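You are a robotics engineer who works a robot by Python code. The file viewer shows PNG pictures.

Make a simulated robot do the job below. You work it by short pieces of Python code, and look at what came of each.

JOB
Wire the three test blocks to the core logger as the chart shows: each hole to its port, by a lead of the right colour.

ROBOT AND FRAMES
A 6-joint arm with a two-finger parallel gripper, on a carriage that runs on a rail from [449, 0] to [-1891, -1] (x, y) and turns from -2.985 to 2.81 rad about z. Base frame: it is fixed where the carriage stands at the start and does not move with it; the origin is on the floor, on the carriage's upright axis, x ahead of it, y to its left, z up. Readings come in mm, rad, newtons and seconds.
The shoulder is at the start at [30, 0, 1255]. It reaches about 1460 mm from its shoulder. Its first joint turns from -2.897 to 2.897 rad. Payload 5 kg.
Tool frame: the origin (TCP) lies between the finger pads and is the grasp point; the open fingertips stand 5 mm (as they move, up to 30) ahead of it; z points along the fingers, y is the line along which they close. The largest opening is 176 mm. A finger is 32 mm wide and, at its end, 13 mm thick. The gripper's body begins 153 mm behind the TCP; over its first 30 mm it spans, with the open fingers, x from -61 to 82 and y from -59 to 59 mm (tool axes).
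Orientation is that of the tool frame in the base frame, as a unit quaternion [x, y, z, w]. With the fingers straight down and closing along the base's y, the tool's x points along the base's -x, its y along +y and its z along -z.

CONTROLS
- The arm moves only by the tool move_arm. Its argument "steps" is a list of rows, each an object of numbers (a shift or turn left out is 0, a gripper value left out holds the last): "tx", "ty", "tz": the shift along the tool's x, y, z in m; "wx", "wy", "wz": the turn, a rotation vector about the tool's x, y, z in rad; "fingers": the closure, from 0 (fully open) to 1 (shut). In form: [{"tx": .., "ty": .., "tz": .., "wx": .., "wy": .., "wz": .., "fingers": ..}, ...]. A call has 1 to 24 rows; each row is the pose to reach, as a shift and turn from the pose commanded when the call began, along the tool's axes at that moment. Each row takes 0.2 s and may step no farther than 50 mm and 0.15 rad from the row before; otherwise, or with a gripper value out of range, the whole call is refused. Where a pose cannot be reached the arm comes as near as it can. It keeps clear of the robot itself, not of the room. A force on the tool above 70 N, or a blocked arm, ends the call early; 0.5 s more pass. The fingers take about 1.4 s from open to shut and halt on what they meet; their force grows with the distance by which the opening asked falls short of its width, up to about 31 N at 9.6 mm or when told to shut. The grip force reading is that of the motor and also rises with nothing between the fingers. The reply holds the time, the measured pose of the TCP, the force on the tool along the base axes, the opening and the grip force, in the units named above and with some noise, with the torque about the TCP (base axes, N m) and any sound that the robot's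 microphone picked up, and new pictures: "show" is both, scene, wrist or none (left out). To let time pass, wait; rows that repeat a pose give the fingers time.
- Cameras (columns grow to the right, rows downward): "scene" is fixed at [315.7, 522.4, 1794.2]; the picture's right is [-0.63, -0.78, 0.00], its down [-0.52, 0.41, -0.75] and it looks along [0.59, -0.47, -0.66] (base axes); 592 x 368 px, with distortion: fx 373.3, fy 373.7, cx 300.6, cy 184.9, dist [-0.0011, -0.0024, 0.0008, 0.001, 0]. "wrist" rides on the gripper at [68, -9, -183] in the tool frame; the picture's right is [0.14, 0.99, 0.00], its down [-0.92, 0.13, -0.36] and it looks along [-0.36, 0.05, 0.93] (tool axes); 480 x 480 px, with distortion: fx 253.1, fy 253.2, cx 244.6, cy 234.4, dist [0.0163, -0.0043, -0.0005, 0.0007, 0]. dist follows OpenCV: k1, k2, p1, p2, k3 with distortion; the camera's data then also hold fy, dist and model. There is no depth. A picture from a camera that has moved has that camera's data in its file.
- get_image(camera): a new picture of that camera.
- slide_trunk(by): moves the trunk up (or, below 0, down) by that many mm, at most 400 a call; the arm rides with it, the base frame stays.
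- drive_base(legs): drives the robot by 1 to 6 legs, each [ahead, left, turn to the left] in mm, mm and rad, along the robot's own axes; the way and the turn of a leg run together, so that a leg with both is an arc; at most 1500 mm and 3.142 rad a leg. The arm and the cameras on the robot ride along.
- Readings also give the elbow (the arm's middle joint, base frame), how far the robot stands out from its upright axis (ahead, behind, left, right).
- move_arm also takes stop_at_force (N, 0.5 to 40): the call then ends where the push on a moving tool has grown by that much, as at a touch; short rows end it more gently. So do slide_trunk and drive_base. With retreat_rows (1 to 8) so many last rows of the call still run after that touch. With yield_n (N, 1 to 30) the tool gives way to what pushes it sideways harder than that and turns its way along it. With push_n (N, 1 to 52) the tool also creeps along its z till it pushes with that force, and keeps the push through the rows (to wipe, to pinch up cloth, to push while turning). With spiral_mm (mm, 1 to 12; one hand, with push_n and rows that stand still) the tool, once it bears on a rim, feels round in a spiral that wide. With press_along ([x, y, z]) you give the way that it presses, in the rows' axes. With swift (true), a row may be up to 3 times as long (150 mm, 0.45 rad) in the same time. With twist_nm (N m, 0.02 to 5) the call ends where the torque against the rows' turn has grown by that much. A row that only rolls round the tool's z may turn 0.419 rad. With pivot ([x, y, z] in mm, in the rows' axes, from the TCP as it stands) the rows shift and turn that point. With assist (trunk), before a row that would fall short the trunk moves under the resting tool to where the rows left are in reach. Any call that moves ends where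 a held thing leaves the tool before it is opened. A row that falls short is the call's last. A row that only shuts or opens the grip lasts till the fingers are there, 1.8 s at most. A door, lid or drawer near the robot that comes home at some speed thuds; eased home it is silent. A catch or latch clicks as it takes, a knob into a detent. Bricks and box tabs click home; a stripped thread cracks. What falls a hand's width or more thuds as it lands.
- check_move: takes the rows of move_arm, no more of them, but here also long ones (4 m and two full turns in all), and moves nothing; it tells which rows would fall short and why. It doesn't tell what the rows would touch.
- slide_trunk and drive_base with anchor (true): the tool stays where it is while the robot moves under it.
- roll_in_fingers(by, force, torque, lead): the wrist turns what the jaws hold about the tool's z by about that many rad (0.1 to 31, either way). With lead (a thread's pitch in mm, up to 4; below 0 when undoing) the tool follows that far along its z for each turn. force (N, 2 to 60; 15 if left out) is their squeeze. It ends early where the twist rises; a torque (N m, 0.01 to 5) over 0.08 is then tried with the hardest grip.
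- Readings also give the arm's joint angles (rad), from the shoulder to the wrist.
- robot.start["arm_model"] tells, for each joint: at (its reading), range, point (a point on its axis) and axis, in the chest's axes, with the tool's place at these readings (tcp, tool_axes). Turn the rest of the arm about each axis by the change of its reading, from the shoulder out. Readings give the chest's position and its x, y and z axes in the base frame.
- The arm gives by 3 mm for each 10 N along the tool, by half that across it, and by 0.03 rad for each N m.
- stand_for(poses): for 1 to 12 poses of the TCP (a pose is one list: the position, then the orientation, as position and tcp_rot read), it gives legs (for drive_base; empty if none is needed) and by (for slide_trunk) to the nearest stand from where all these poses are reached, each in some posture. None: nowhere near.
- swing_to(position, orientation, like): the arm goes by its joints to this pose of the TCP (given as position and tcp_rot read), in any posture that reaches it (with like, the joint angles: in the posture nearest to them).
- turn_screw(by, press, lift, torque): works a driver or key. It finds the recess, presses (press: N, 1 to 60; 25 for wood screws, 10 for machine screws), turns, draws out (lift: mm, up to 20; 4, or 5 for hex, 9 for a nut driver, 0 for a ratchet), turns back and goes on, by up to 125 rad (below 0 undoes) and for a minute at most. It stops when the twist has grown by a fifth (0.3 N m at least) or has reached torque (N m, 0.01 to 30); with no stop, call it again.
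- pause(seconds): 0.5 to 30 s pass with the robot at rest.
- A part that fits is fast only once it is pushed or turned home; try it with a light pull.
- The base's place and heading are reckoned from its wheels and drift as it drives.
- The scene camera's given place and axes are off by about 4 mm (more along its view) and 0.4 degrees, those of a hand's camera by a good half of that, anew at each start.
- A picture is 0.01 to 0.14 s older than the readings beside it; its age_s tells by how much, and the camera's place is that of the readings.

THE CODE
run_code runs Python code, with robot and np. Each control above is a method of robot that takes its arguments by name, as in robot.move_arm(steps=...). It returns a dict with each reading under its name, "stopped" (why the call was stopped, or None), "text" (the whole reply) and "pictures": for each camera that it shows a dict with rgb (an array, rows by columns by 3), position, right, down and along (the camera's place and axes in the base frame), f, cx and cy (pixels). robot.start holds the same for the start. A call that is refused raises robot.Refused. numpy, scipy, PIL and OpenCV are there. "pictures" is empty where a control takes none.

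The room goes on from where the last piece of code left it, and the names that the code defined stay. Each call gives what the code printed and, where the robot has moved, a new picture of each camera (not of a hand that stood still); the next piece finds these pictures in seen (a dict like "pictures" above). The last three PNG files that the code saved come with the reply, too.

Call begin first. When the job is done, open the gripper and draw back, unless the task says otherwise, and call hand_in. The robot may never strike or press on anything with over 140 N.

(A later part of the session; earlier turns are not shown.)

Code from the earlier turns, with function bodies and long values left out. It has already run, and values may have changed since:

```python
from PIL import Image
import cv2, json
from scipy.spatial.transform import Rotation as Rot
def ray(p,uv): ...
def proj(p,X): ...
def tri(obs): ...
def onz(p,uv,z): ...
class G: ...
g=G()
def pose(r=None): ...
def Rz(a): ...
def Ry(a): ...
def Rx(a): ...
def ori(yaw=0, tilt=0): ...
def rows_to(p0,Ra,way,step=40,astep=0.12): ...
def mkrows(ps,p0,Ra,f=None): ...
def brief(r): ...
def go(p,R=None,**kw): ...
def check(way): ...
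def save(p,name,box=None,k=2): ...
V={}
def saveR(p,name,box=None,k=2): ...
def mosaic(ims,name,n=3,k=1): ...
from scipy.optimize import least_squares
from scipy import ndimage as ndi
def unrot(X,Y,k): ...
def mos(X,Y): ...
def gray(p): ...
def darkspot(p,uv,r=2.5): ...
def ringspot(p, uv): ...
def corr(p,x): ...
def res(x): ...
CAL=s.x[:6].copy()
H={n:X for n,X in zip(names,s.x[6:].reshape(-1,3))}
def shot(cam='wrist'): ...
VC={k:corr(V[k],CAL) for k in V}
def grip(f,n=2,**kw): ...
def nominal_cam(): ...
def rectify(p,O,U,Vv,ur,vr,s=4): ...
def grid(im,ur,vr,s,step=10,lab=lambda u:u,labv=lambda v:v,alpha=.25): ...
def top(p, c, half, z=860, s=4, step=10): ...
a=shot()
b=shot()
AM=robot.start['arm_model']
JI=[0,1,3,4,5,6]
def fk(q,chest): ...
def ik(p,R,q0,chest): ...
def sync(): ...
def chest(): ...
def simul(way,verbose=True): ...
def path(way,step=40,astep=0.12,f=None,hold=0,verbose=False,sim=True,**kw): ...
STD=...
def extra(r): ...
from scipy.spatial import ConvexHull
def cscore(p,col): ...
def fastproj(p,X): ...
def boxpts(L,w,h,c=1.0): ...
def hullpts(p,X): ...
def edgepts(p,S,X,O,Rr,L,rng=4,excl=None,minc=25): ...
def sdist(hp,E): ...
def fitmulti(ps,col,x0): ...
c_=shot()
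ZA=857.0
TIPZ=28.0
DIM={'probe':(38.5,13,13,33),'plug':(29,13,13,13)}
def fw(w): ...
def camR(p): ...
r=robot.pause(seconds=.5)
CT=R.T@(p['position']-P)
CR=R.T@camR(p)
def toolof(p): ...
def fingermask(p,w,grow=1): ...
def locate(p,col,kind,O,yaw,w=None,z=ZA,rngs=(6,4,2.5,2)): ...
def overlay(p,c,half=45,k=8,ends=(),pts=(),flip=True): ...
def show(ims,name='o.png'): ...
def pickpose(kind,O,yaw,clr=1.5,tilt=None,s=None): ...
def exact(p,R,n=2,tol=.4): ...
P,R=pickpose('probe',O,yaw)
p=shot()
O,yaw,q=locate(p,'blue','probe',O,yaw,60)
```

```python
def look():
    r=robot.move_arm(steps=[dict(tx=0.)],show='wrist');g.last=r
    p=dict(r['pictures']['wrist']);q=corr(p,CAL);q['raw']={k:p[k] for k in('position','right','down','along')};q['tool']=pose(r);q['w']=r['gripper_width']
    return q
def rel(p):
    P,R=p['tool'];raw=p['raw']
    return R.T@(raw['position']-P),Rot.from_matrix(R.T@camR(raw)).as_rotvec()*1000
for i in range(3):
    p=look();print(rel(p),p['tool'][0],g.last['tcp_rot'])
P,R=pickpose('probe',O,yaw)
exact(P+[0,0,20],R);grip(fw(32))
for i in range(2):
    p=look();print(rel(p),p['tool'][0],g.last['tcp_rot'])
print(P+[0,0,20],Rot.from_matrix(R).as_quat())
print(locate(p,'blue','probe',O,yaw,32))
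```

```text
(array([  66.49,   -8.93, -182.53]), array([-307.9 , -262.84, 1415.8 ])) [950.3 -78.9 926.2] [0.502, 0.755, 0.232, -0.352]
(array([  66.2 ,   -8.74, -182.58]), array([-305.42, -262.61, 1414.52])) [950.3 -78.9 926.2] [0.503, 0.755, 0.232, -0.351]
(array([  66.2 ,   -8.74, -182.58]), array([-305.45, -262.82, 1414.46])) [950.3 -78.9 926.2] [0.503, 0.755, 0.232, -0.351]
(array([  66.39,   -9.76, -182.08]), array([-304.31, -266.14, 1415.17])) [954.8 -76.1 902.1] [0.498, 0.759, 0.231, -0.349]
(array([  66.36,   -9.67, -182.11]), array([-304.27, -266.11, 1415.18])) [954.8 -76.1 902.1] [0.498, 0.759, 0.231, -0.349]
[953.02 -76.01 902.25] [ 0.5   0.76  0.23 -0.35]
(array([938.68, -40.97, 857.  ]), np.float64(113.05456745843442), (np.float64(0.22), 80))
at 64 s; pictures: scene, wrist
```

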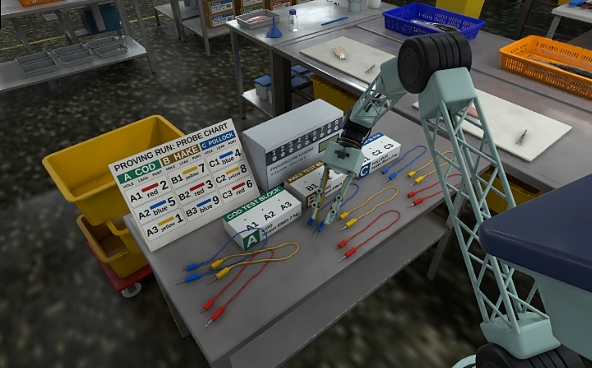

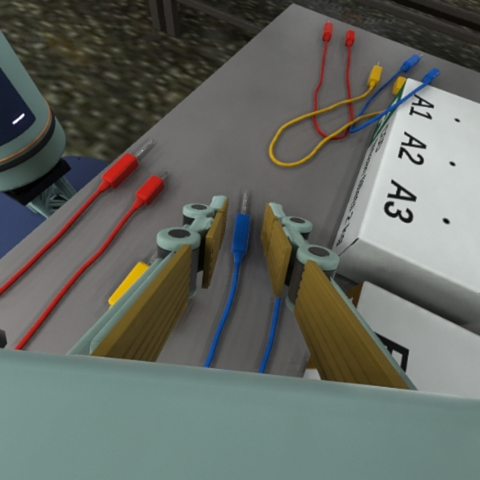

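```python
CT=np.array([66.3,-9.3,-182.4]);CR0=Rot.from_rotvec(np.array([-305,-264,1415])/1000).as_matrix()
CT=CT+CR0@CAL[:3];CR=CR0@Rot.from_rotvec(CAL[3:]/1000).as_matrix()
def vsync(p): g.cp,g.cR=toolof(p)
p=look();vsync(p);base=g.cp.copy();P00=p['tool'][0]
for d in ([0,0,0],[1,0,0],[2,0,0],[3,0,0],[2,0,0],[0,0,0],[-2,0,0],[0,0,0],[0,2,0],[0,4,0],[0,2,0],[0,0,0],[0,0,4],[0,0,2],[0,0,0]):
    go(base+d,sim=False);p1=look();robot.pause(seconds=1);p=look()
    o=locate(p,'blue','probe',O,yaw,32)
    print(d,'read',p1['tool'][0]-P00,p['tool'][0]-P00,'cam',toolof(p)[0]-base,'obj',o[0][:2],round(o[1],1))
```

```text
>> mean force: [0.01, -0.25, 0.19]
[0, 0, 0] read [0. 0. 0.] [0. 0. 0.] cam [ 0.12  0.   -0.  ] obj [938.75 -40.89] 112.9
[1, 0, 0] read [-0.8 -0.7 -0.1] [-0.8 -0.7 -0.1] cam [ 0.42 -0.7   1.4 ] obj [937.88 -40.14] 113.2
[2, 0, 0] read [ 1.9 -0.2 -0.9] [ 1.9 -0.2 -0.9] cam [ 3.25 -1.86  0.59] obj [939.48 -42.14] 113.4
[3, 0, 0] read [ 3.6 -0.9  0.2] [ 3.6 -0.9  0.2] cam [ 3.94 -0.15 -0.53] obj [938.93 -41.15] 113.4
[2, 0, 0] read [ 1.3  0.1 -1.2] [ 1.3  0.  -1.1] cam [ 2.81  0.14 -0.61] obj [938.39 -41.02] 113.5
[0, 0, 0] read [-0.5  0.  -0.3] [-0.5  0.  -0.4] cam [ 0.9  -0.04  1.11] obj [938.54 -40.52] 113.3
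[-2, 0, 0] read [-2.3 -0.2 -1.5] [-2.3 -0.2 -1.5] cam [-0.32  1.22  0.43] obj [939.52 -39.46] 113.2
[0, 0, 0] read [-0.3  0.8 -1.5] [-0.3  0.7 -1.5] cam [ 0.5   1.24 -0.05] obj [938.54 -39.59] 113.3
[0, 2, 0] read [-0.2  1.9 -1.4] [-0.2  1.8 -1.4] cam [1.34 2.31 0.29] obj [939.57 -39.79] 113.2
[0, 4, 0] read [-1.   4.2 -2.3] [-1.   4.1 -2.3] cam [0.5  3.82 0.25] obj [938.82 -40.42] 113.6
[0, 2, 0] read [-0.4  3.  -1.3] [-0.4  3.1 -1.3] cam [0.46 2.43 0.13] obj [938.79 -40.21] 113.3
[0, 0, 0] read [ 0.7  1.1 -0.8] [ 0.7  1.2 -0.8] cam [ 0.85  1.49 -0.82] obj [939.45 -40.41] 113.2
[0, 0, 4] read [0.  0.4 2.7] [0.  0.4 2.7] cam [1.31 0.08 4.32] obj [939.05 -41.16] 113.1
[0, 0, 2] read [0.9 0.4 0.5] [0.9 0.5 0.5] cam [0.01 1.21 2.23] obj [937.75 -40.07] 113.3
[0, 0, 0] read [ 1.1  0.8 -0.2] [ 1.1  0.8 -0.1] cam [0.57 2.54 0.83] obj [938.37 -38.82] 113.4
at 96 s; pictures: scene, wrist
```

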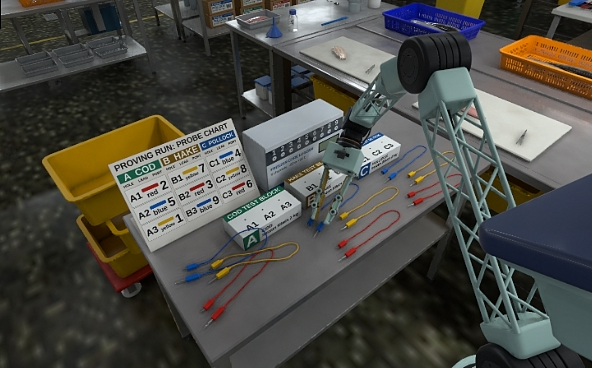

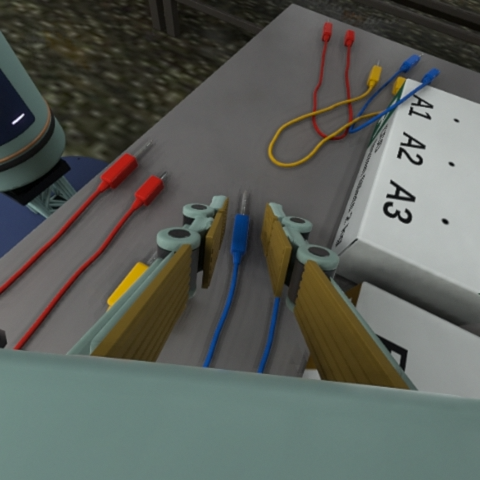

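```python
def fuse(p,gain=0.5):
    # blend the belief of the tool pose with this picture's camera pose and TCP reading; re-anchor the picture to the belief
    Pv,Rv=toolof(p);Pr,Rr=p['tool']
    Pm=(Pv+Pr)/2;w=(Rot.from_matrix(g.cR.T@Rv).as_rotvec()+Rot.from_matrix(g.cR.T@Rr).as_rotvec())/2
    g.cp=g.cp+gain*(Pm-g.cp);g.cR=g.cR@Rot.from_rotvec(gain*w).as_matrix()
    q=dict(p);q['position']=g.cp+g.cR@CT;q['right'],q['down'],q['along']=(g.cR@CR).T
    return q
def flook(gain=0.5): return fuse(look(),gain)
def extra(r): return ' | '.join(l for l in r['text'].split('\n') if not l.startswith(STD+('mean force',)))
p=flook();O,yaw,q=locate(p,'blue','probe',O,yaw,32);print(O,yaw,q)
P,R=pickpose('probe',O,yaw,clr=0)
go(P+[0,0,8],R)
r=go(P+[0,0,-3],R,step=2,stop_at_force=3);print(brief(r),P)
r=robot.pause(seconds=.5);print(r['text'])
```

```text
[938.56 -40.83 857.  ] 113.28339190820077 (np.float64(0.18), 79)
  >> stopped in row 6: the force on the tool changed by as much as was asked; the commanded pose now lies on the row's line, as far along as the tool got
t=98.8 p=[952.5, -76.7, 880.5] F=[1.1, -0.3, 1.2] T=[-0.01, -0.04, -0.02] w=32.1 gf=0.0 stop=stopped in row 6: the force on the tool changed by as much as was asked; the commanded pose now lies on the row's line, as far along as the tool got [952.27 -76.47 880.75]
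time_s: 99.3
position: [952.4, -76.7, 880.5]
tcp_rot: [0.499, 0.757, 0.232, -0.353]
contact_force: [-0.5, -0.3, 1.0]
mean force: [0.61, -0.3, 0.76]
ft_torque: [0.02, -0.02, -0.03]
gripper_width: 32.1
grip_force: 0.0
joint angles: [0.38, 0.848, 0.0, 1.653, 0.581, 1.379, 0.445]
elbow: [761.6, -191.6, 1446.1]
trunk travel left (down, up): [-17.0, 333.0]
robot x, y, heading: [250.1, -0.2, 0.002]
stands out: [876.0, 2372.0, 356.0, 379.0]
chest position: [249.5, -0.1, 1049.8]
chest axes: [[1.0, -0.0015, 0.0], [0.0015, 1.0, 0.0], [0.0, 0.0, 1.0]]
at 99 s; pictures: scene, wrist
```

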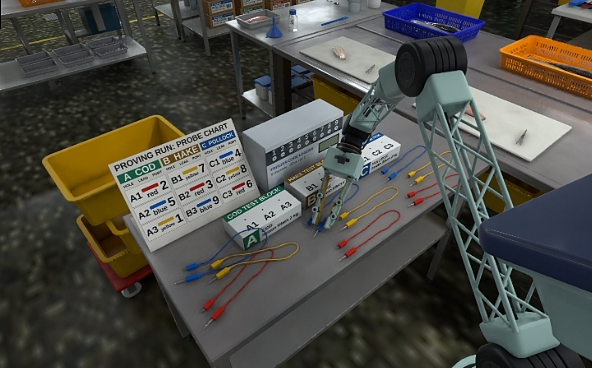

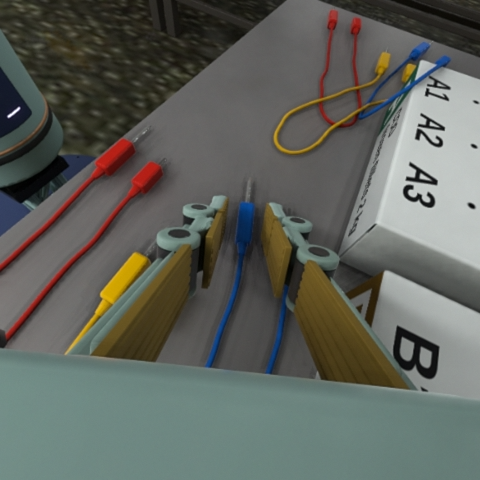

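```python
go(g.cp+[0,0,1.0],sim=False)
p0=flook(.3);O,yaw,q=locate(p0,'blue','probe',O,yaw,32);print(O,yaw,q)
r=grip(1.0);print(brief(r))
p=flook(.3);print(brief(g.last))
Ot=g.cR.T@(O-g.cp);Rt=g.cR.T@Rz(yaw);print(Ot,Rt)
show([overlay(p0,proj(p0,O),45,8,[('probe',O,Rz(yaw))]),overlay(p,proj(p,O),45,8,[('probe',O,Rz(yaw))])])
```

```text
[939.5  -41.26 857.  ] 112.92379093703428 (np.float64(0.14), 84)
t=101.0 p=[952.5, -76.6, 882.4] F=[1.2, 0.7, 0.2] T=[0.01, -0.03, 0.0] w=14.1 gf=30.7 stop=None
t=101.3 p=[952.5, -76.6, 882.4] F=[-0.4, 0.8, 0.5] T=[0.01, -0.02, 0.04] w=14.1 gf=30.4 stop=None
[ 4.87  2.07 44.82] [[ 0.64  0.    0.77]
 [ 0.01 -1.   -0.  ]
 [ 0.77  0.01 -0.64]]
at 101 s; pictures: scene, wrist, o.png
```

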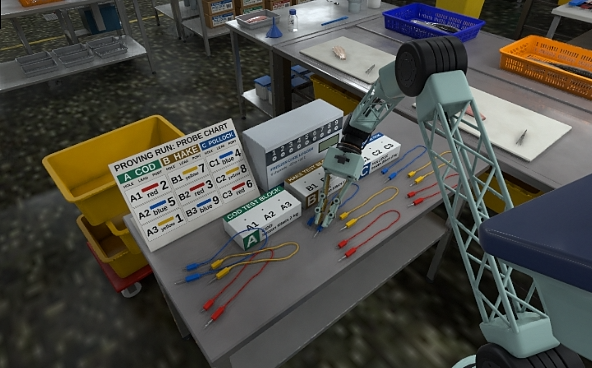

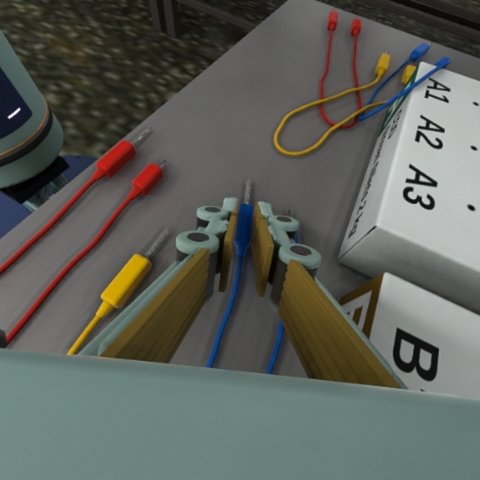

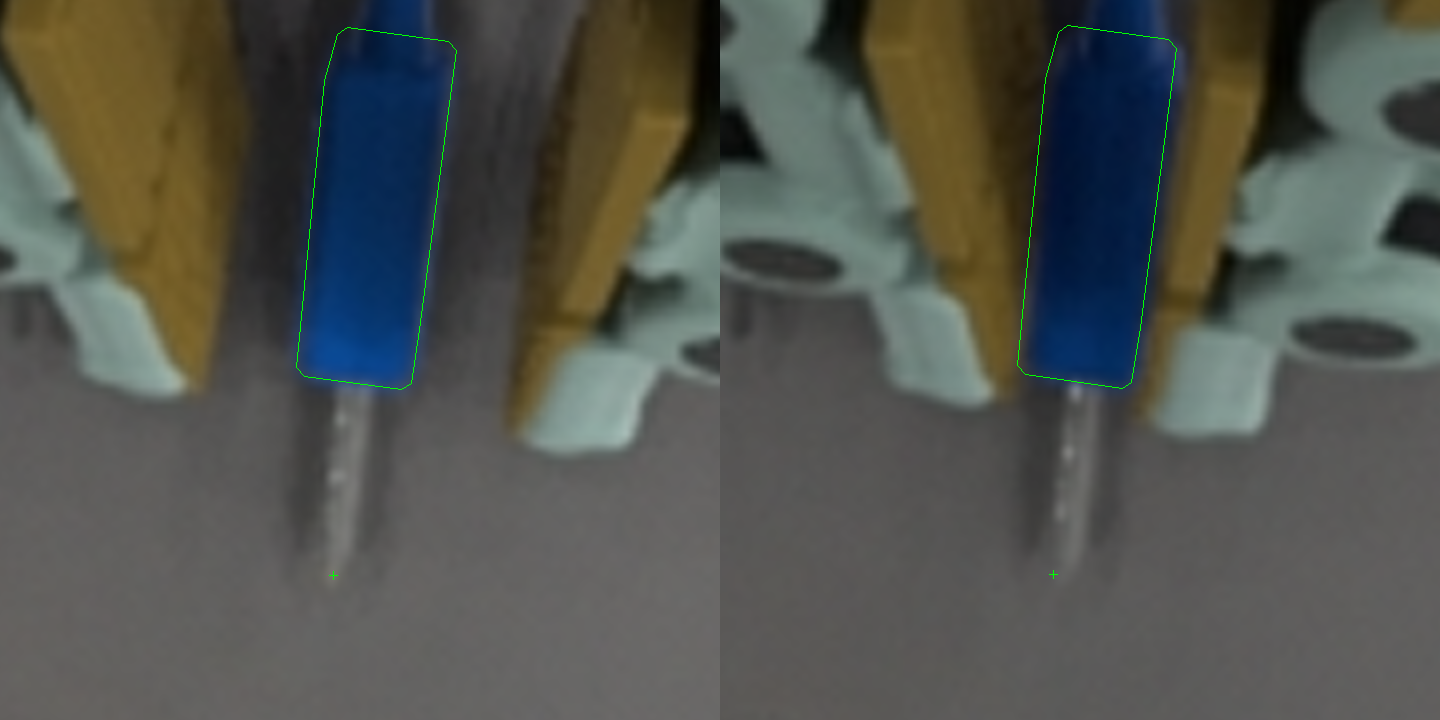

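```python
g.yoff=0.8
Ot[1]=g.yoff
def idealRt(kind,tilt=None):
    return pickpose(kind,np.zeros(3),0,tilt=tilt)[1].T
Rt=idealRt('probe');g.Ot,g.Rt,g.kind=Ot,Rt,'probe'
def held(p):
    P,R=toolof(p);return g.kind,P+R@g.Ot,R@g.Rt
def tipT(): return g.Ot+g.Rt[:,0]*DIM[g.kind][3]
def tipW(): return g.cp+g.cR@tipT()
def at_tip(X,R): return np.array(X,float)-R@tipT(),R
go(g.cp+[0,0,80],step=20);p1=flook(.3);print(brief(g.last))
Rins=ori(-67,40)
path([at_tip([1020,-150,990],ori(-67,-5)),at_tip(H['B3']+[0,0,45],Rins)],step=25,astep=.1,hold=1)
p=flook(.3);print(brief(g.last),g.last['joint angles'])
show([overlay(p1,proj(p1,held(p1)[1]),45,8,[held(p1)]),overlay(p,proj(p,tipW()),60,6,[held(p)],[H['B3'],H['B2'],H['C1']])])
```

```text
t=102.8 p=[951.5, -77.4, 961.1] F=[0.1, 0.1, -0.3] T=[0.0, 0.02, 0.0] w=14.1 gf=30.4 stop=None
t=106.7 p=[1100.7, -238.1, 1030.4] F=[0.4, -0.7, -0.3] T=[0.04, 0.04, 0.0] w=14.1 gf=31.3 stop=None [0.054, 0.539, 0.0, 1.812, -1.031, 0.737, 1.894]
at 107 s; pictures: scene, wrist, o.png
```

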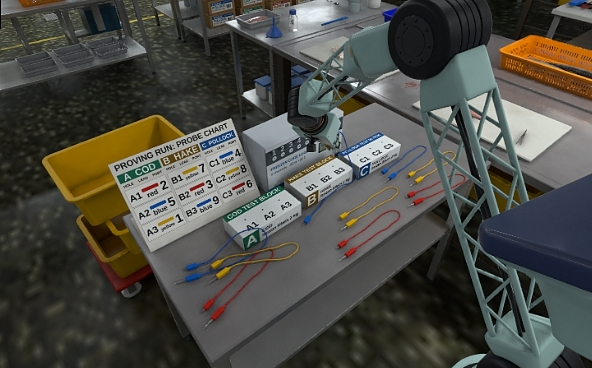

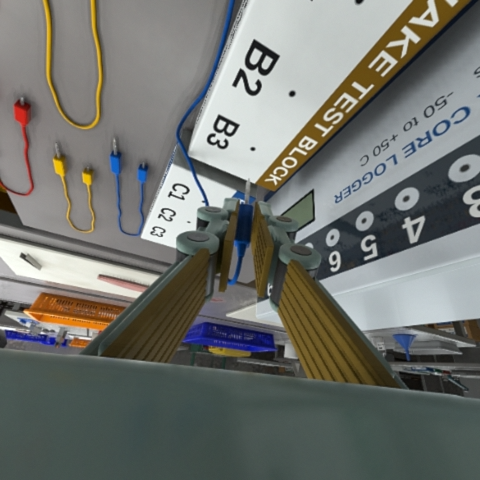

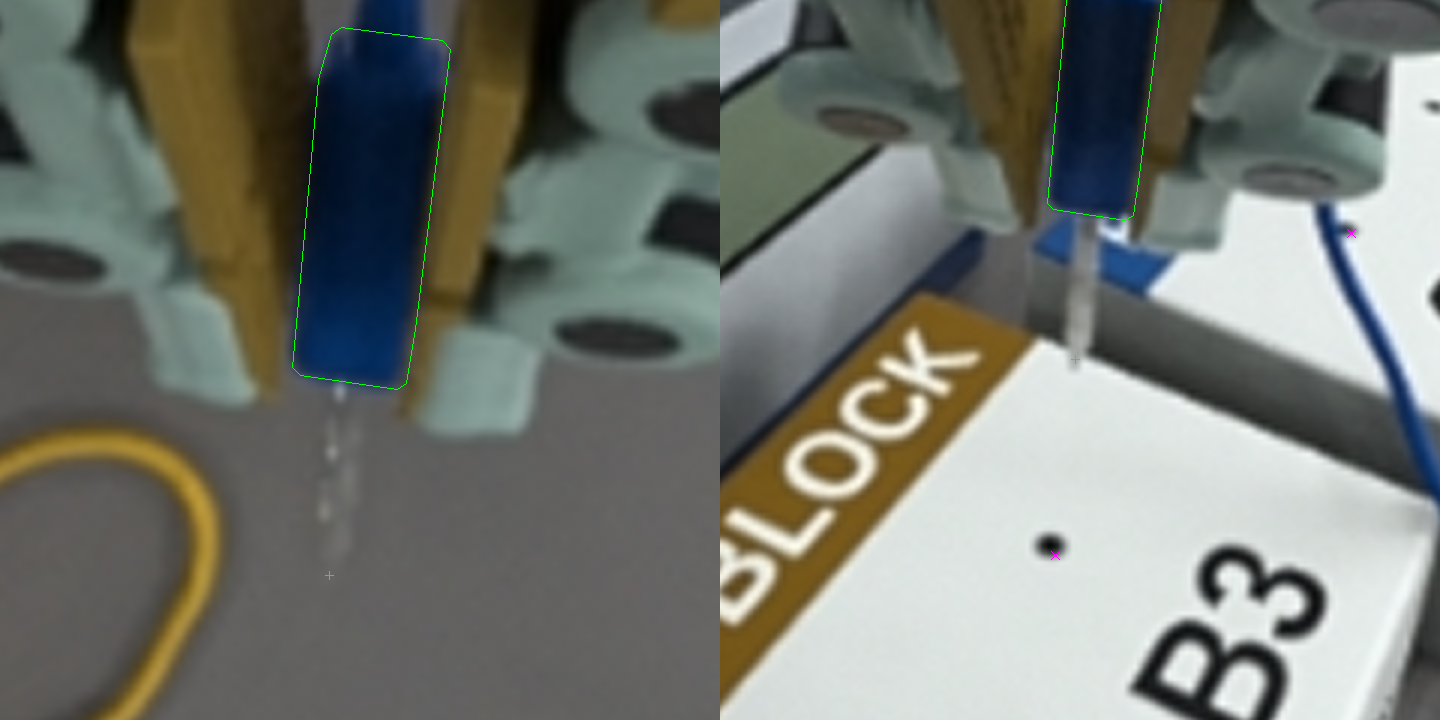

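```python
LYAW=1.75
def featplane(n):
    if isinstance(n,str): return np.array([1.,0,0]),np.array([0,1.,0])
    return Rz(LYAW)[:,1],np.array([0,0,1.])
def template(n,s=3):
    h=7 if isinstance(n,str) else 12
    a=np.arange(-h*s,h*s+1)/s;rr=np.hypot(*np.meshgrid(a,a))
    T=(rr>2.6).astype(np.float32) if isinstance(n,str) else ((rr>2.6)&(rr<9.5)).astype(np.float32)
    return ndi.gaussian_filter(T,s*.8),h
def detect(p,n,rng=6,X=None):
    X=H[n] if X is None else X;U,W=featplane(n);s=3;T,h=template(n,s);e=h+rng
    d=X-p['position'];
    if d@p['along']<30:return None
    u=fastproj(p,X)[0]
    if u.min()<8 or u.max()>471:return None
    nrm=np.cross(U,W)
    if abs(d@nrm)/np.linalg.norm(d)<.3:return None
    im=rectify(p,X,U,W,(-e,e+.01),(-e,e+.01),s).astype(np.float32).mean(2)
    C=cv2.matchTemplate(im,T,cv2.TM_CCOEFF_NORMED);j,i=np.unravel_index(C.argmax(),C.shape)
    if min(i,j)==0 or i==C.shape[1]-1 or j==C.shape[0]-1:return None
    di=(C[j,i-1]-C[j,i+1])/(2*(C[j,i-1]-2*C[j,i]+C[j,i+1]));dj=(C[j-1,i]-C[j+1,i])/(2*(C[j-1,i]-2*C[j,i]+C[j+1,i]))
    Y=X+U*((i+di)/s-rng)+W*((j+dj)/s-rng)
    sub=im[j:j+T.shape[0],i:i+T.shape[1]]
    if np.ptp(sub)<45:return None
    return fastproj(p,Y)[0],float(C[j,i]),Y
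def feats(p,th=.8,rng=6):
    o={}
    for n in H:
        d=detect(p,n,rng)
        if d and d[1]>th:o[n]=d[0]
    return o
allv=dict(VC);allv.update(m=c_,n=p0,o=p)
raws={k:dict(v,**(v['raw'] if 'raw' in v else {kk:V[k][kk] for kk in('position','right','down','along')})) for k,v in allv.items()}
F={k:feats(v) for k,v in allv.items()}
for k in F:print(k,list(F[k]))
ks=[k for k in F if len(F[k])>=2]
def BA():
    def unpack(x):
        X={}
        for bi,b in enumerate('ABC'):
            c=x[6+3*bi:9+3*bi]
            for i in range(3):X[b+str(i+1)]=np.array([c[0],c[1],x[15]])-Rz(c[2])[:,1]*x[16]*(i-1)
        for i in range(9):X[i+1]=x[17:20]-Rz(x[20])[:,1]*x[21]*(i-4)
        return X
    def f(x):
        X=unpack(x);o=[x[:3]/2.,x[3:6]/4]
        for i,k in enumerate(ks):
            e=x[22+6*i:28+6*i];q=corr(corr(raws[k],x[:6]),e)
            o+=[(fastproj(q,np.array([X[n] for n in F[k]]))-np.array(list(F[k].values()))).ravel()/.15,e[:3]/.6,e[3:]/2.]
        return np.concatenate(o)
    x=np.r_[CAL,*[np.r_[H[b+'2'][:2],2] for b in 'ABC'],913.4,70,H[5],1.8,38,np.zeros(6*len(ks))]
    s=least_squares(f,x,loss='soft_l1',f_scale=2);x=s.x
    print('rms',s.fun.std(),'cal',x[:6],x[6:22]);print(np.sqrt(np.diag(np.linalg.inv(s.jac.T@s.jac)))[:22]);print(x[22:].reshape(-1,6))
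    return x,unpack(x)
xb,Hn=BA()
```

```text
a ['A1', 'A2', 'A3', 'B1', 'B2', 'B3', 'C1', 'C2', 'C3', 1, 2, 3, 4, 5, 6, 7, 8, 9]
b ['B1', 'B2', 'B3', 'C1', 'C2', 'C3', 3, 4, 5, 6, 7, 8, 9]
c ['A2', 'A3', 'B1', 'B2', 'B3', 'C1', 1, 2, 3, 4, 5, 6, 7, 8]
d ['A1', 'A2', 'A3', 'B2', 1, 2, 3]
e ['A1', 'A2', 'A3', 'B1', 'B2', 'B3', 'C1', 'C2', 1, 2, 3, 4, 5, 6, 7, 8, 9]
f ['A1', 'A2', 'A3', 'B1', 'B2', 'B3', 'C1', 'C2', 'C3', 1, 2, 3, 4, 5, 6, 7, 8, 9]
g ['A3', 'B1', 'B2', 'B3', 'C1', 'C2', 3, 4, 5, 9]
h ['C2', 'C3']
i ['A2', 'A3', 'B1', 'B2', 'B3', 'C1']
j ['A1', 'A2', 'A3']
k ['A1', 'A2', 'A3', 'B1', 1]
l ['A1', 'A2', 'A3', 'B1', 'B2', 'B3', 1, 2, 4, 5]
m ['A2', 'A3', 'B1', 'B2']
n ['A3']
o ['B2', 'B3', 'C2', 3, 4, 5, 6]
rms 0.472031132025643 cal [ 0.73  0.97  0.37 -3.   -2.04 -0.92] [1086.45   76.93    2.36 1108.64 -191.9     2.01 1101.24 -455.01    0.07  914.95   70.01 1200.1  -207.57  999.7     1.7    38.  ]
[0.43 0.51 0.75 0.88 0.87 1.19 0.46 0.44 0.08 0.36 0.3  0.08 0.5  0.47 0.09 0.86 0.09 0.36 0.33 0.84 0.08 0.05]
[[ 0.06 -0.02  0.18  0.46 -0.33 -1.21]
 [-0.45 -0.02  0.39  0.7  -0.27  1.02]
 [ 0.37  0.12  0.97 -0.49 -0.6  -0.54]
 [-0.12  0.26  0.35 -1.41  0.29 -0.86]
 [ 0.57  0.21  0.08 -0.77 -0.18 -0.45]
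 [ 0.89  0.06 -0.7   0.52  0.7  -0.26]
 [-0.02 -0.37 -0.27  0.07  0.81  0.6 ]
 [-0.49  0.1  -0.17 -0.85 -1.97  1.01]
 [ 0.24  0.23  0.17 -0.67  0.95 -1.39]
 [-0.22 -0.15 -0.    0.51 -0.95  0.04]
 [-0.29  0.26  1.34  0.48 -0.9   1.06]
 [ 0.63 -0.42 -0.08  1.06  1.25 -0.2 ]
 [ 0.01 -0.23 -0.97 -0.57  0.45  0.7 ]
 [-1.33  0.03 -1.33  0.19  0.11  0.2 ]]
at 107 s; pictures: none, as the robot has not moved
```

```python
CAL=xb[:6].copy();H=Hn;LYAW=xb[20]
CT=np.array([66.3,-9.3,-182.4])+CR0@CAL[:3];CR=CR0@Rot.from_rotvec(CAL[3:]/1000).as_matrix()
DIM={'probe':(39,13.5,13.5,34),'plug':(29.5,13.5,13.5,13)}
def atpose(p,P,R):
    q=dict(p);q['position']=P+R@CT;q['right'],q['down'],q['along']=(R@CR).T;return q
Pg,Rg=pickpose('probe',O,yaw,clr=1.0)
q0=atpose(p0,Pg,Rg);O2,y2,qq=locate(q0,'blue','probe',O,yaw,32);print(O2,y2,qq,Rg.T@(O2-Pg))
g.Ot=Rg.T@(O2-Pg)
def inhand_fit(p,col,free=(0,1)):
    # shift along the end's axis / sideways to match the outline
    q=atpose(p,np.zeros(3),np.eye(3));L,wd,h,nl=DIM[g.kind];B=boxpts(L,wd,h);S=cscore(q,col);x=np.zeros(2)
    Of=lambda x:g.Ot+g.Rt[:,0]*x[0]+np.array([0,x[1],0])
    for rng in(3,2,2):
        E=edgepts(q,S,Of(x)+B@g.Rt.T,Of(x),g.Rt,L,rng,None,15)
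        s=least_squares(lambda x:np.r_[sdist(hullpts(q,Of(x)+B@g.Rt.T),E),x*.05],x,loss='soft_l1',f_scale=.3);x=s.x
    return x,Of(x),round(s.fun.std(),2),len(E)
print(inhand_fit(p1,'blue'),inhand_fit(p,'blue'))
g.Ot[1]=inhand_fit(p,'blue')[1][1]
def pnp(p,th=.8,rng=6,verbose=True):
    Fp=feats(p,th,rng)
    if not Fp:
        print('no features');return p
    X=np.array([H[n] for n in Fp]);U=np.array(list(Fp.values()))
    f=lambda e:np.r_[(fastproj(corr(p,e),X)-U).ravel()/.2,e[:3]/.7,e[3:]/2.5]
    s=least_squares(f,np.zeros(6),loss='soft_l1',f_scale=2);q=corr(p,s.x)
    if verbose:print('pnp',list(Fp),s.x,'res',np.abs(fastproj(q,X)-U).max().round(2))
    return q
def plook(**kw):
    p=pnp(flook(.4),**kw);vsync(p);return p
p=plook()
go(*at_tip(H['B3']+[0,0,6],Rins),step=10,hold=1)
p=plook();print(tipW()-H['B3'])
show([overlay(p,proj(p,tipW()),40,9,[held(p)],[H['B3']])])
```

```text
[941.06 -42.32 857.  ] 112.02978068394596 (np.float64(0.23), 84) [ 4.55  1.83 43.93]
(array([-0.17, -1.13]), array([ 4.44,  0.7 , 43.8 ]), np.float64(0.31), 88) (array([ 0.87, -1.04]), array([ 5.11,  0.79, 44.6 ]), np.float64(0.33), 82)
pnp ['B2', 'B3', 'C2', 3, 4, 5, 6] [-0.89 -0.28 -1.08  0.51 -0.26  0.03] res 0.49
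pnp ['B1', 'B2', 'B3', 4, 5, 6] [-0.44 -0.31  0.37  0.75 -0.91  0.5 ] res 0.1
[-0.96 -0.53  5.23]
at 109 s; pictures: scene, wrist, o.png
```

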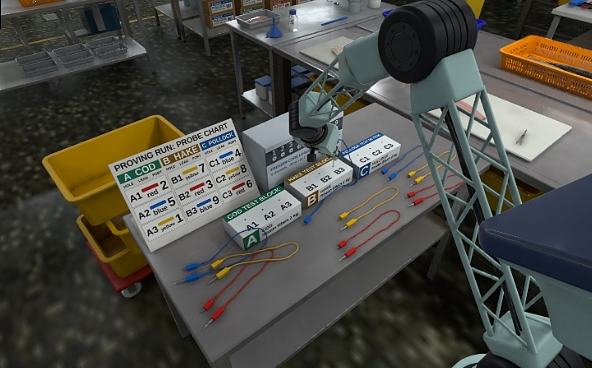

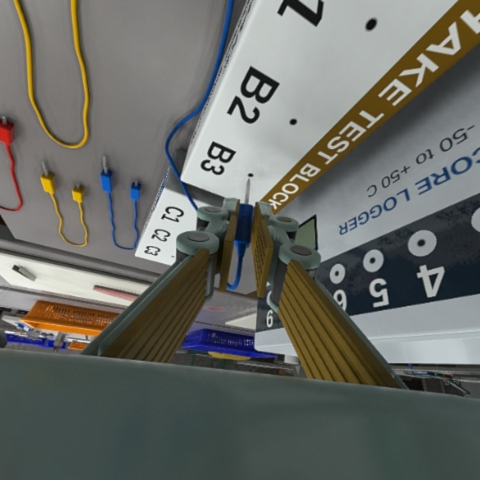

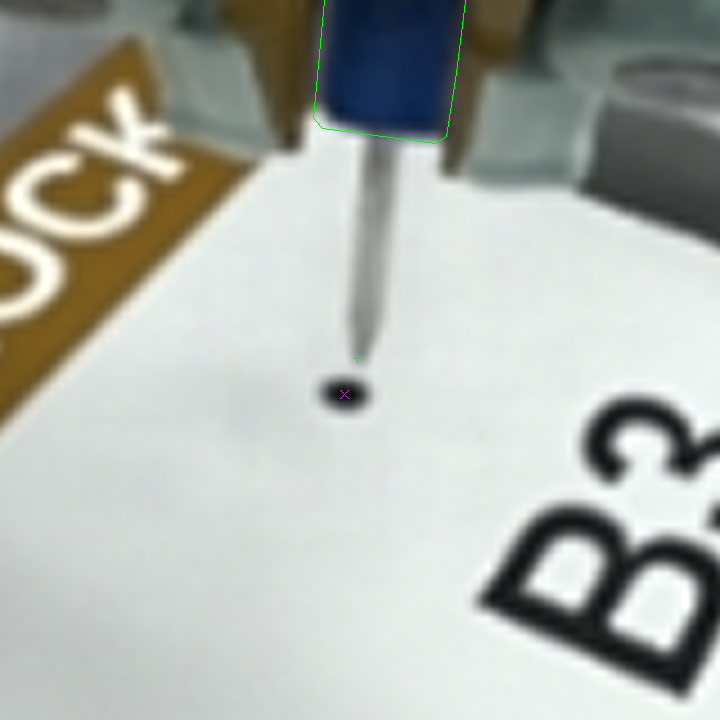

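```python
go(*at_tip(H['B3']+[0,0,3],Rins),hold=1)
p=plook();print(tipW()-H['B3']);i1=overlay(p,proj(p,tipW()),40,9,[held(p)],[H['B3']])
go(*at_tip(H['B3']+[0,0,2],Rins))
r=go(*at_tip(H['B3']+[0,0,-10],Rins),step=2,stop_at_force=5);print(brief(r))
p=plook();print(tipW()-H['B3'],brief(g.last))
show([i1,overlay(p,proj(p,tipW()),40,9,[held(p)],[H['B3']])])
```

```text
pnp ['B1', 'B2', 'B3', 'C3', 4, 5, 6] [-0.65 -0.17  0.03 -0.29  0.31  0.49] res 0.18
[ 0.65 -0.42  3.1 ]
t=111.5 p=[1101.8, -239.4, 975.8] F=[-1.9, 2.2, 0.7] T=[0.1, 0.18, -0.03] w=14.1 gf=30.6 stop=None
pnp ['B1', 'B2', 4, 5, 6, 9] [ 0.08 -0.47 -0.47  1.7  -0.75  0.87] res 0.13
[ -0.01   0.95 -10.84] t=111.8 p=[1101.8, -239.4, 975.8] F=[-2.5, 2.1, 1.2] T=[0.12, 0.15, -0.04] w=14.1 gf=30.5 stop=None
at 112 s; pictures: scene, wrist, o.png
```

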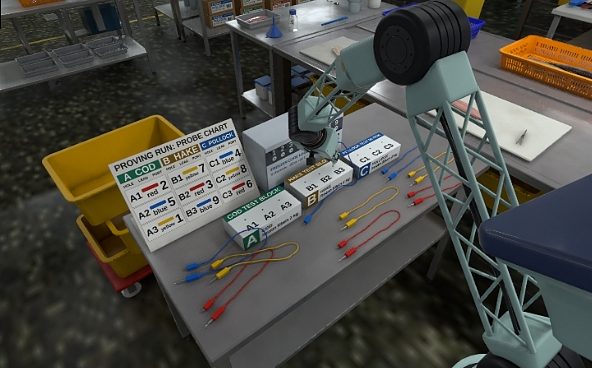

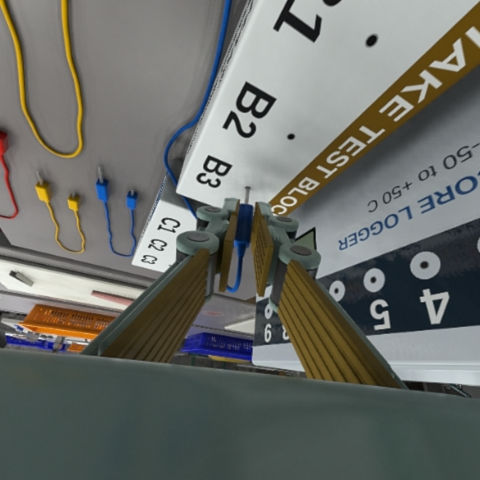

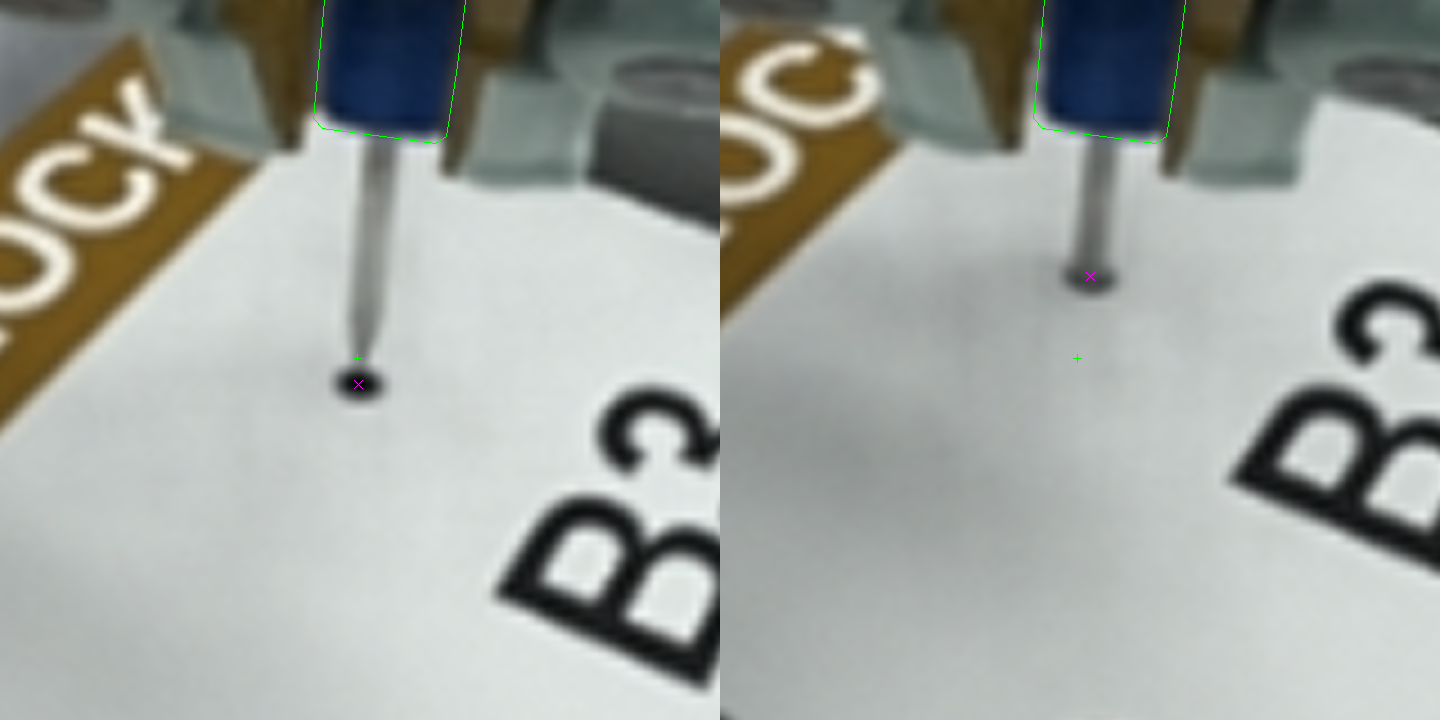

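```python
def meanF(n=3):
    r=robot.move_arm(steps=[dict(tx=0.)]*n);g.last=r
    if extra(r):print('  >>',extra(r))
    return np.array(r['mean force'],float)
go(g.cp+[-.6,.6,0],sim=False);print(meanF())
for i in range(14):
    r=go(g.cp+[0,0,-2.5 if i<7 else -1.5],sim=False)
    Fm=meanF();print(round((tipW()-H['B3'])[2],1),g.last['position'],Fm)
    if Fm[2]>14:break
p=look();show([overlay(p,proj(p,held(p)[1]),40,9,[held(p)],[H['B3']])])
```

```text
[-0.44  0.51  0.2 ]
-13.3 [1101.3, -239.8, 974.1] [ 0.03 -0.3   2.26]
-15.8 [1101.2, -238.1, 971.3] [ 0.1  -0.71  1.7 ]
-18.3 [1101.6, -238.9, 968.3] [ 0.82 -0.11  1.81]
-20.8 [1101.2, -237.3, 966.7] [ 0.47 -0.02  4.72]
-23.3 [1100.6, -238.7, 965.8] [-0.09  2.43  7.07]
-25.8 [1101.8, -238.8, 962.4] [-0.33  1.97  6.54]
-28.3 [1101.7, -238.6, 960.4] [-0.09  1.35  6.57]
-29.8 [1100.6, -238.8, 959.2] [0.98 1.38 6.1 ]
-31.3 [1100.4, -238.4, 956.8] [1.17 1.81 5.58]
-32.8 [1101.4, -238.6, 954.9] [-0.05  0.02  5.74]
  >> heard: snap
-34.3 [1100.7, -239.5, 952.4] [-0.98  0.79  5.91]
-35.8 [1100.3, -239.2, 952.2] [ 0.32 -0.43  7.68]
-37.3 [1100.4, -239.1, 952.2] [-2.25  0.57 13.09]
-38.8 [1101.7, -238.6, 952.7] [-2.84  0.07 15.59]
at 130 s; pictures: scene, wrist, o.png
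```

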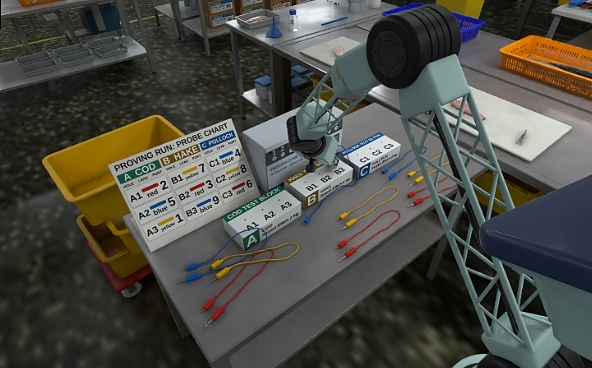

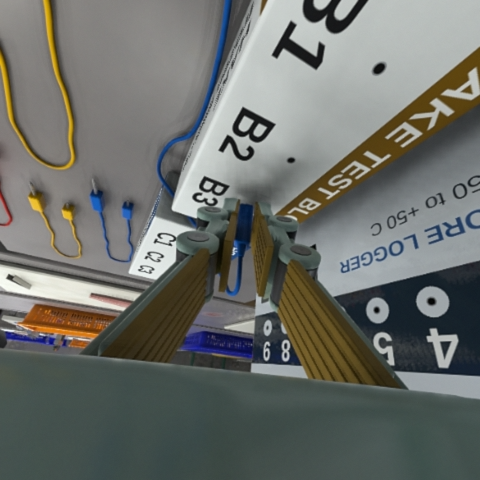

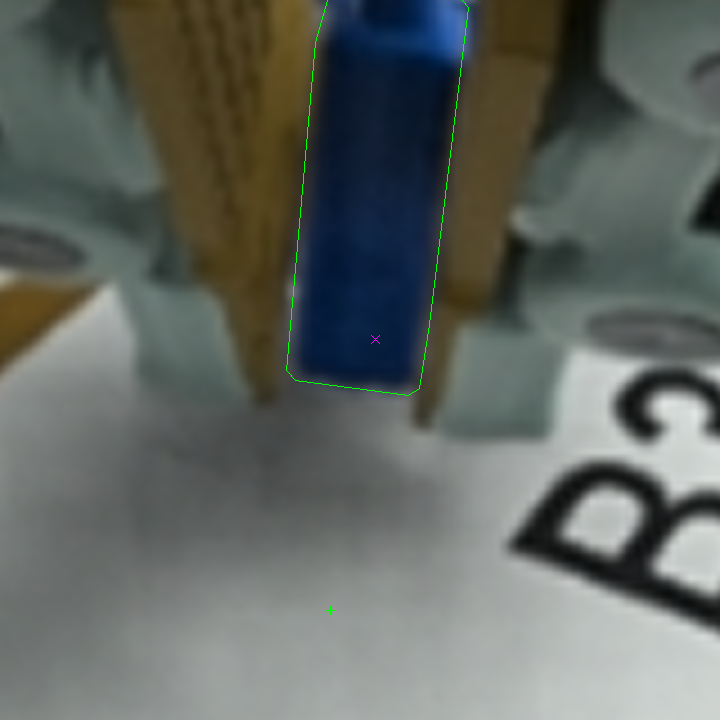

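```python
for dz in (3,1.5,1):
    go(g.cp+[0,0,dz],sim=False);print(round((tipW()-H['B3'])[2],1),meanF(),g.last['position'])
go(g.cp+[0,0,-4],sim=False);print(meanF(),g.last['position'])
go(g.cp+[0,0,2.5],sim=False)
grip(fw(28));p=look()
go(g.cp-g.cR[:,2]*60,step=15);p2=flook();print(brief(g.last))
path([(g.cp+[-40,20,60],ori(-67,20)),([960,-150,1060],ori(-30,5))],hold=1,f=fw(70))
p3=flook()
mosaic([p,p2,p3],'m.png',3,1.3)
s_=shot('scene');save(s_,'s.png',(250,100,480,290),5)
```

```text
-35.8 [-0.04 -1.23  7.85] [1101.7, -238.6, 952.8]
-34.3 [ 0.55 -1.1   3.19] [1101.7, -238.8, 952.9]
-33.3 [ 0.55 -0.54  0.08] [1101.8, -239.0, 953.0]
[-0.92 -0.9   9.96] [1101.7, -238.7, 952.8]
t=138.1 p=[1086.6, -203.6, 997.2] F=[-0.2, -1.3, -0.1] T=[0.0, 0.01, 0.0] w=28.0 gf=0.0 stop=None
at 141 s; pictures: scene, wrist, m.png, s.png
```

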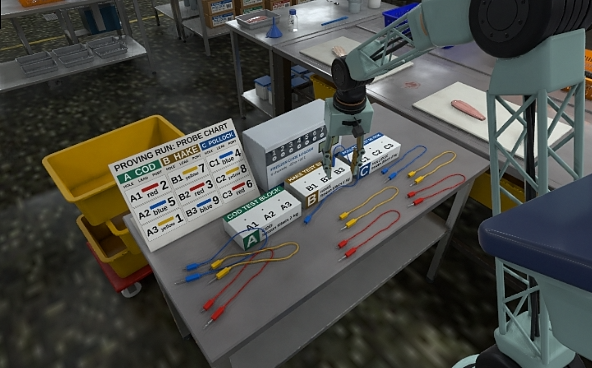

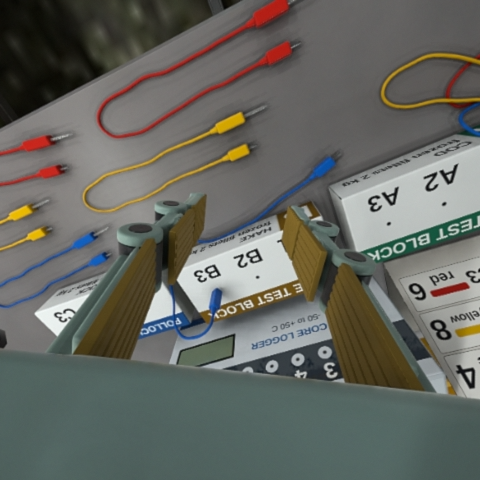

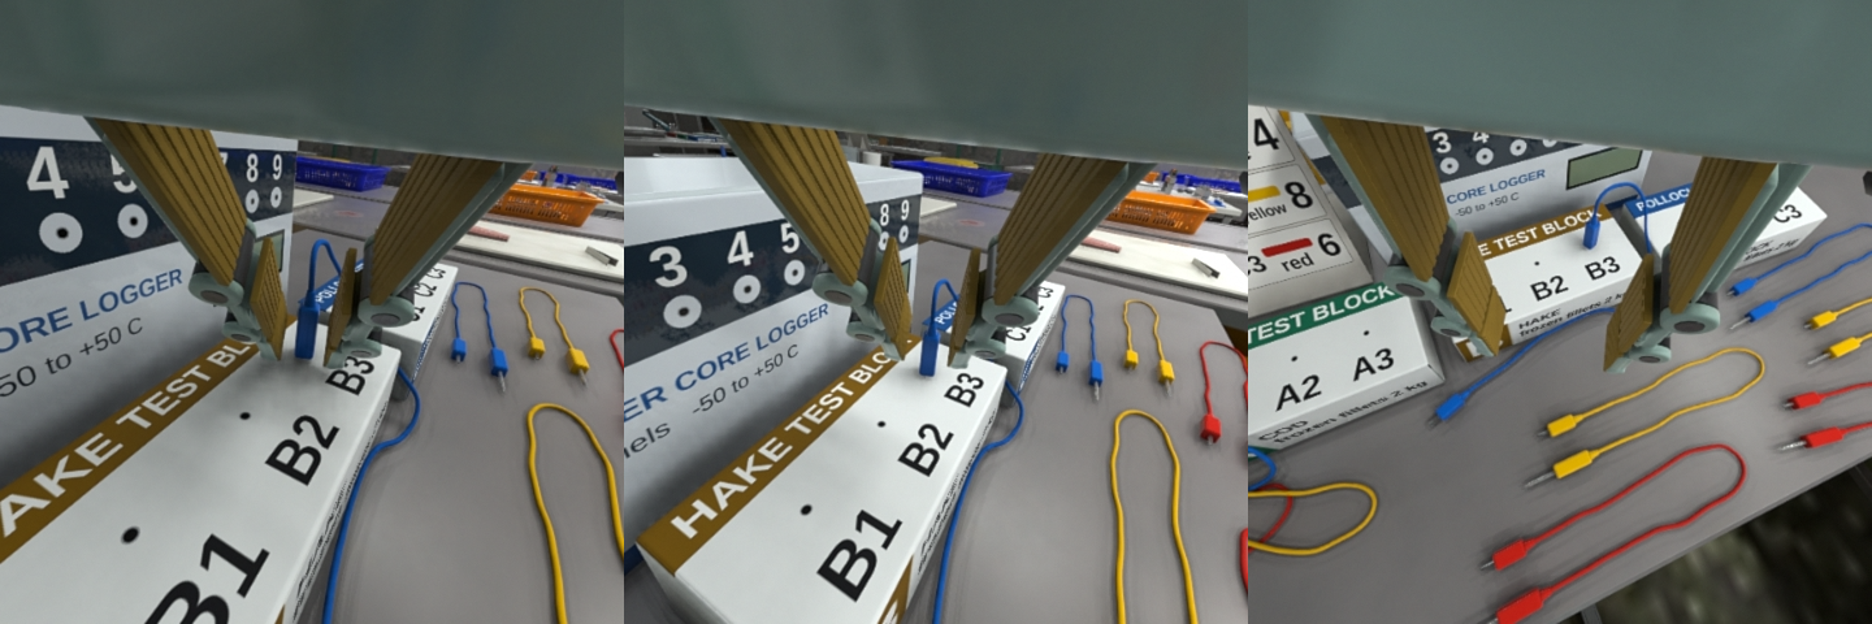

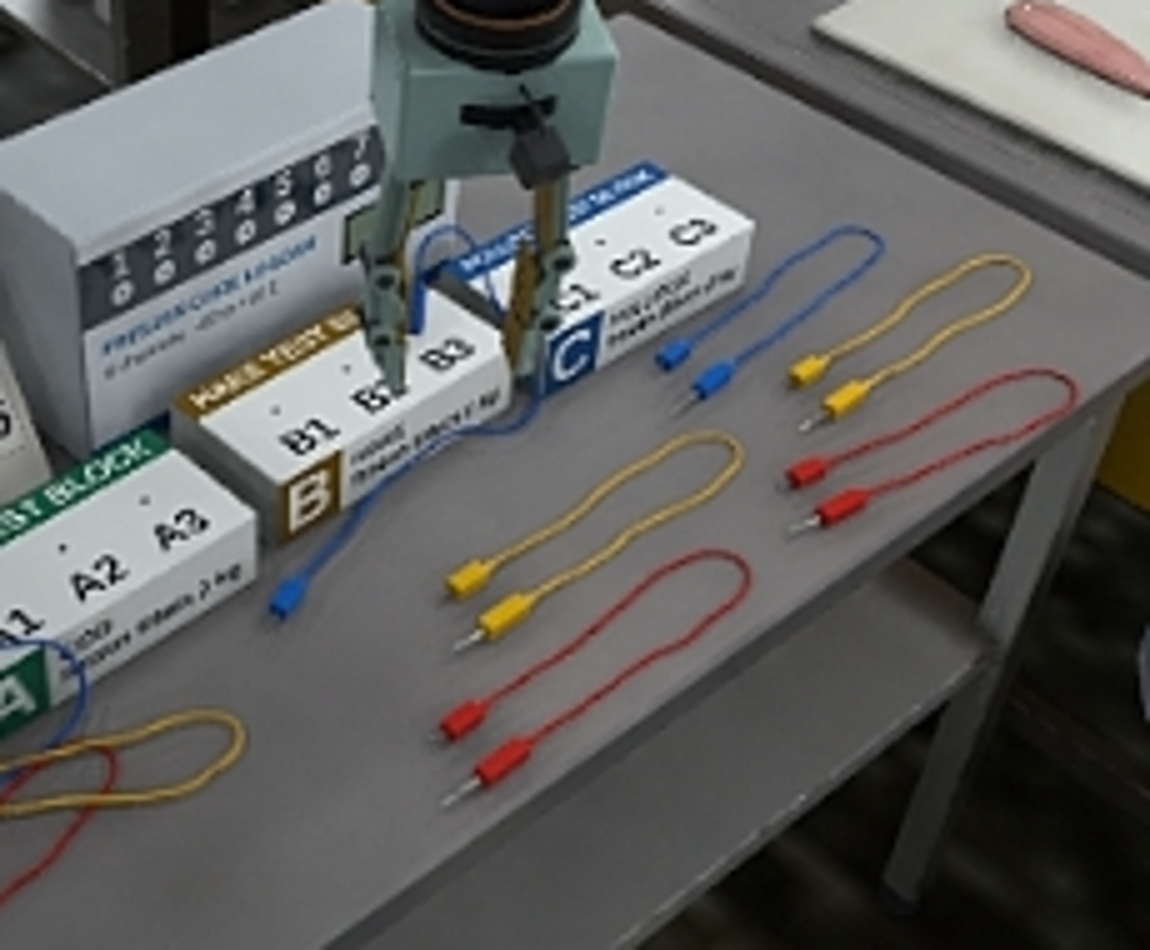

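```python
ZA=857.0
def hover(col,kind,O,yaw,via=(),h=45,w=50,tilt=None,rngs=(8,5,3,2),z=ZA):
    O=np.array([O[0],O[1],z],float);P,R=pickpose(kind,O,yaw,tilt=tilt)
    path(list(via)+[(P+[0,0,h],R)],f=fw(w),hold=2)
    p=flook();O,yaw,q=locate(p,col,kind,O,yaw,w,rngs=rngs,z=z);print('hover',O,round(yaw,1),q)
    g.t=dict(col=col,kind=kind,O=O,yaw=yaw,tilt=tilt)
    return overlay(p,proj(p,O),50,5,[(kind,O,Rz(yaw))])
def grasp(w=30,s=None,clr=1.0):
    t=g.t;col,kind,O,yaw,tilt=t['col'],t['kind'],t['O'],t['yaw'],t['tilt']
    P,R=pickpose(kind,O,yaw,tilt=tilt,s=s)
    go(P+[0,0,18],R,f=fw(w),step=15,hold=2)
    p=flook();O,yaw,q=locate(p,col,kind,O,yaw,w,rngs=(4,2.5,2),z=O[2]);print('near',O,round(yaw,1),q)
    P,R=pickpose(kind,O,yaw,clr=0,tilt=tilt,s=s)
    go(P+[0,0,6],R,step=8)
    r=go(P+[0,0,-3],R,step=2,stop_at_force=3,sim=False);dz=g.cp[2]-P[2];print('touch',r['halt'],round(dz,1))
    if dz>2.5: raise RuntimeError('early touch')
    g.cp[2]=P[2]-(.3 if r['halt'] else 3)
    go(g.cp+[0,0,clr],sim=False)
    p0=flook(0);O,yaw,q=locate(p0,col,kind,O,yaw,w,rngs=(3,2,2),z=O[2])
    g.kind=kind;g.col=col;g.Rt=idealRt(kind,tilt);g.Ot=g.cR.T@(O-g.cp);print('Ot',g.Ot,round(yaw,1),q);g.Ot[1]=g.yoff
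    r=grip(1.0);p=flook(0);print(brief(g.last),inhand_fit(p,col))
    if not 11<g.last['gripper_width']<15.5: raise RuntimeError('bad width')
    return overlay(p,proj(p,held(p)[1]),42,6,[held(p)])
def hv(p,pts=(),half=42,k=6): return overlay(p,proj(p,tipW()),half,k,[held(p)],pts)
i1=hover('yellow','probe',(891,-128),91,via=[([900,-150,1020],ori(-89,0))])
show([i1])
```

```text
hover [ 894.91 -130.21  857.  ] 91.2 (np.float64(0.22), 73)
at 145 s; pictures: scene, wrist, o.png
```

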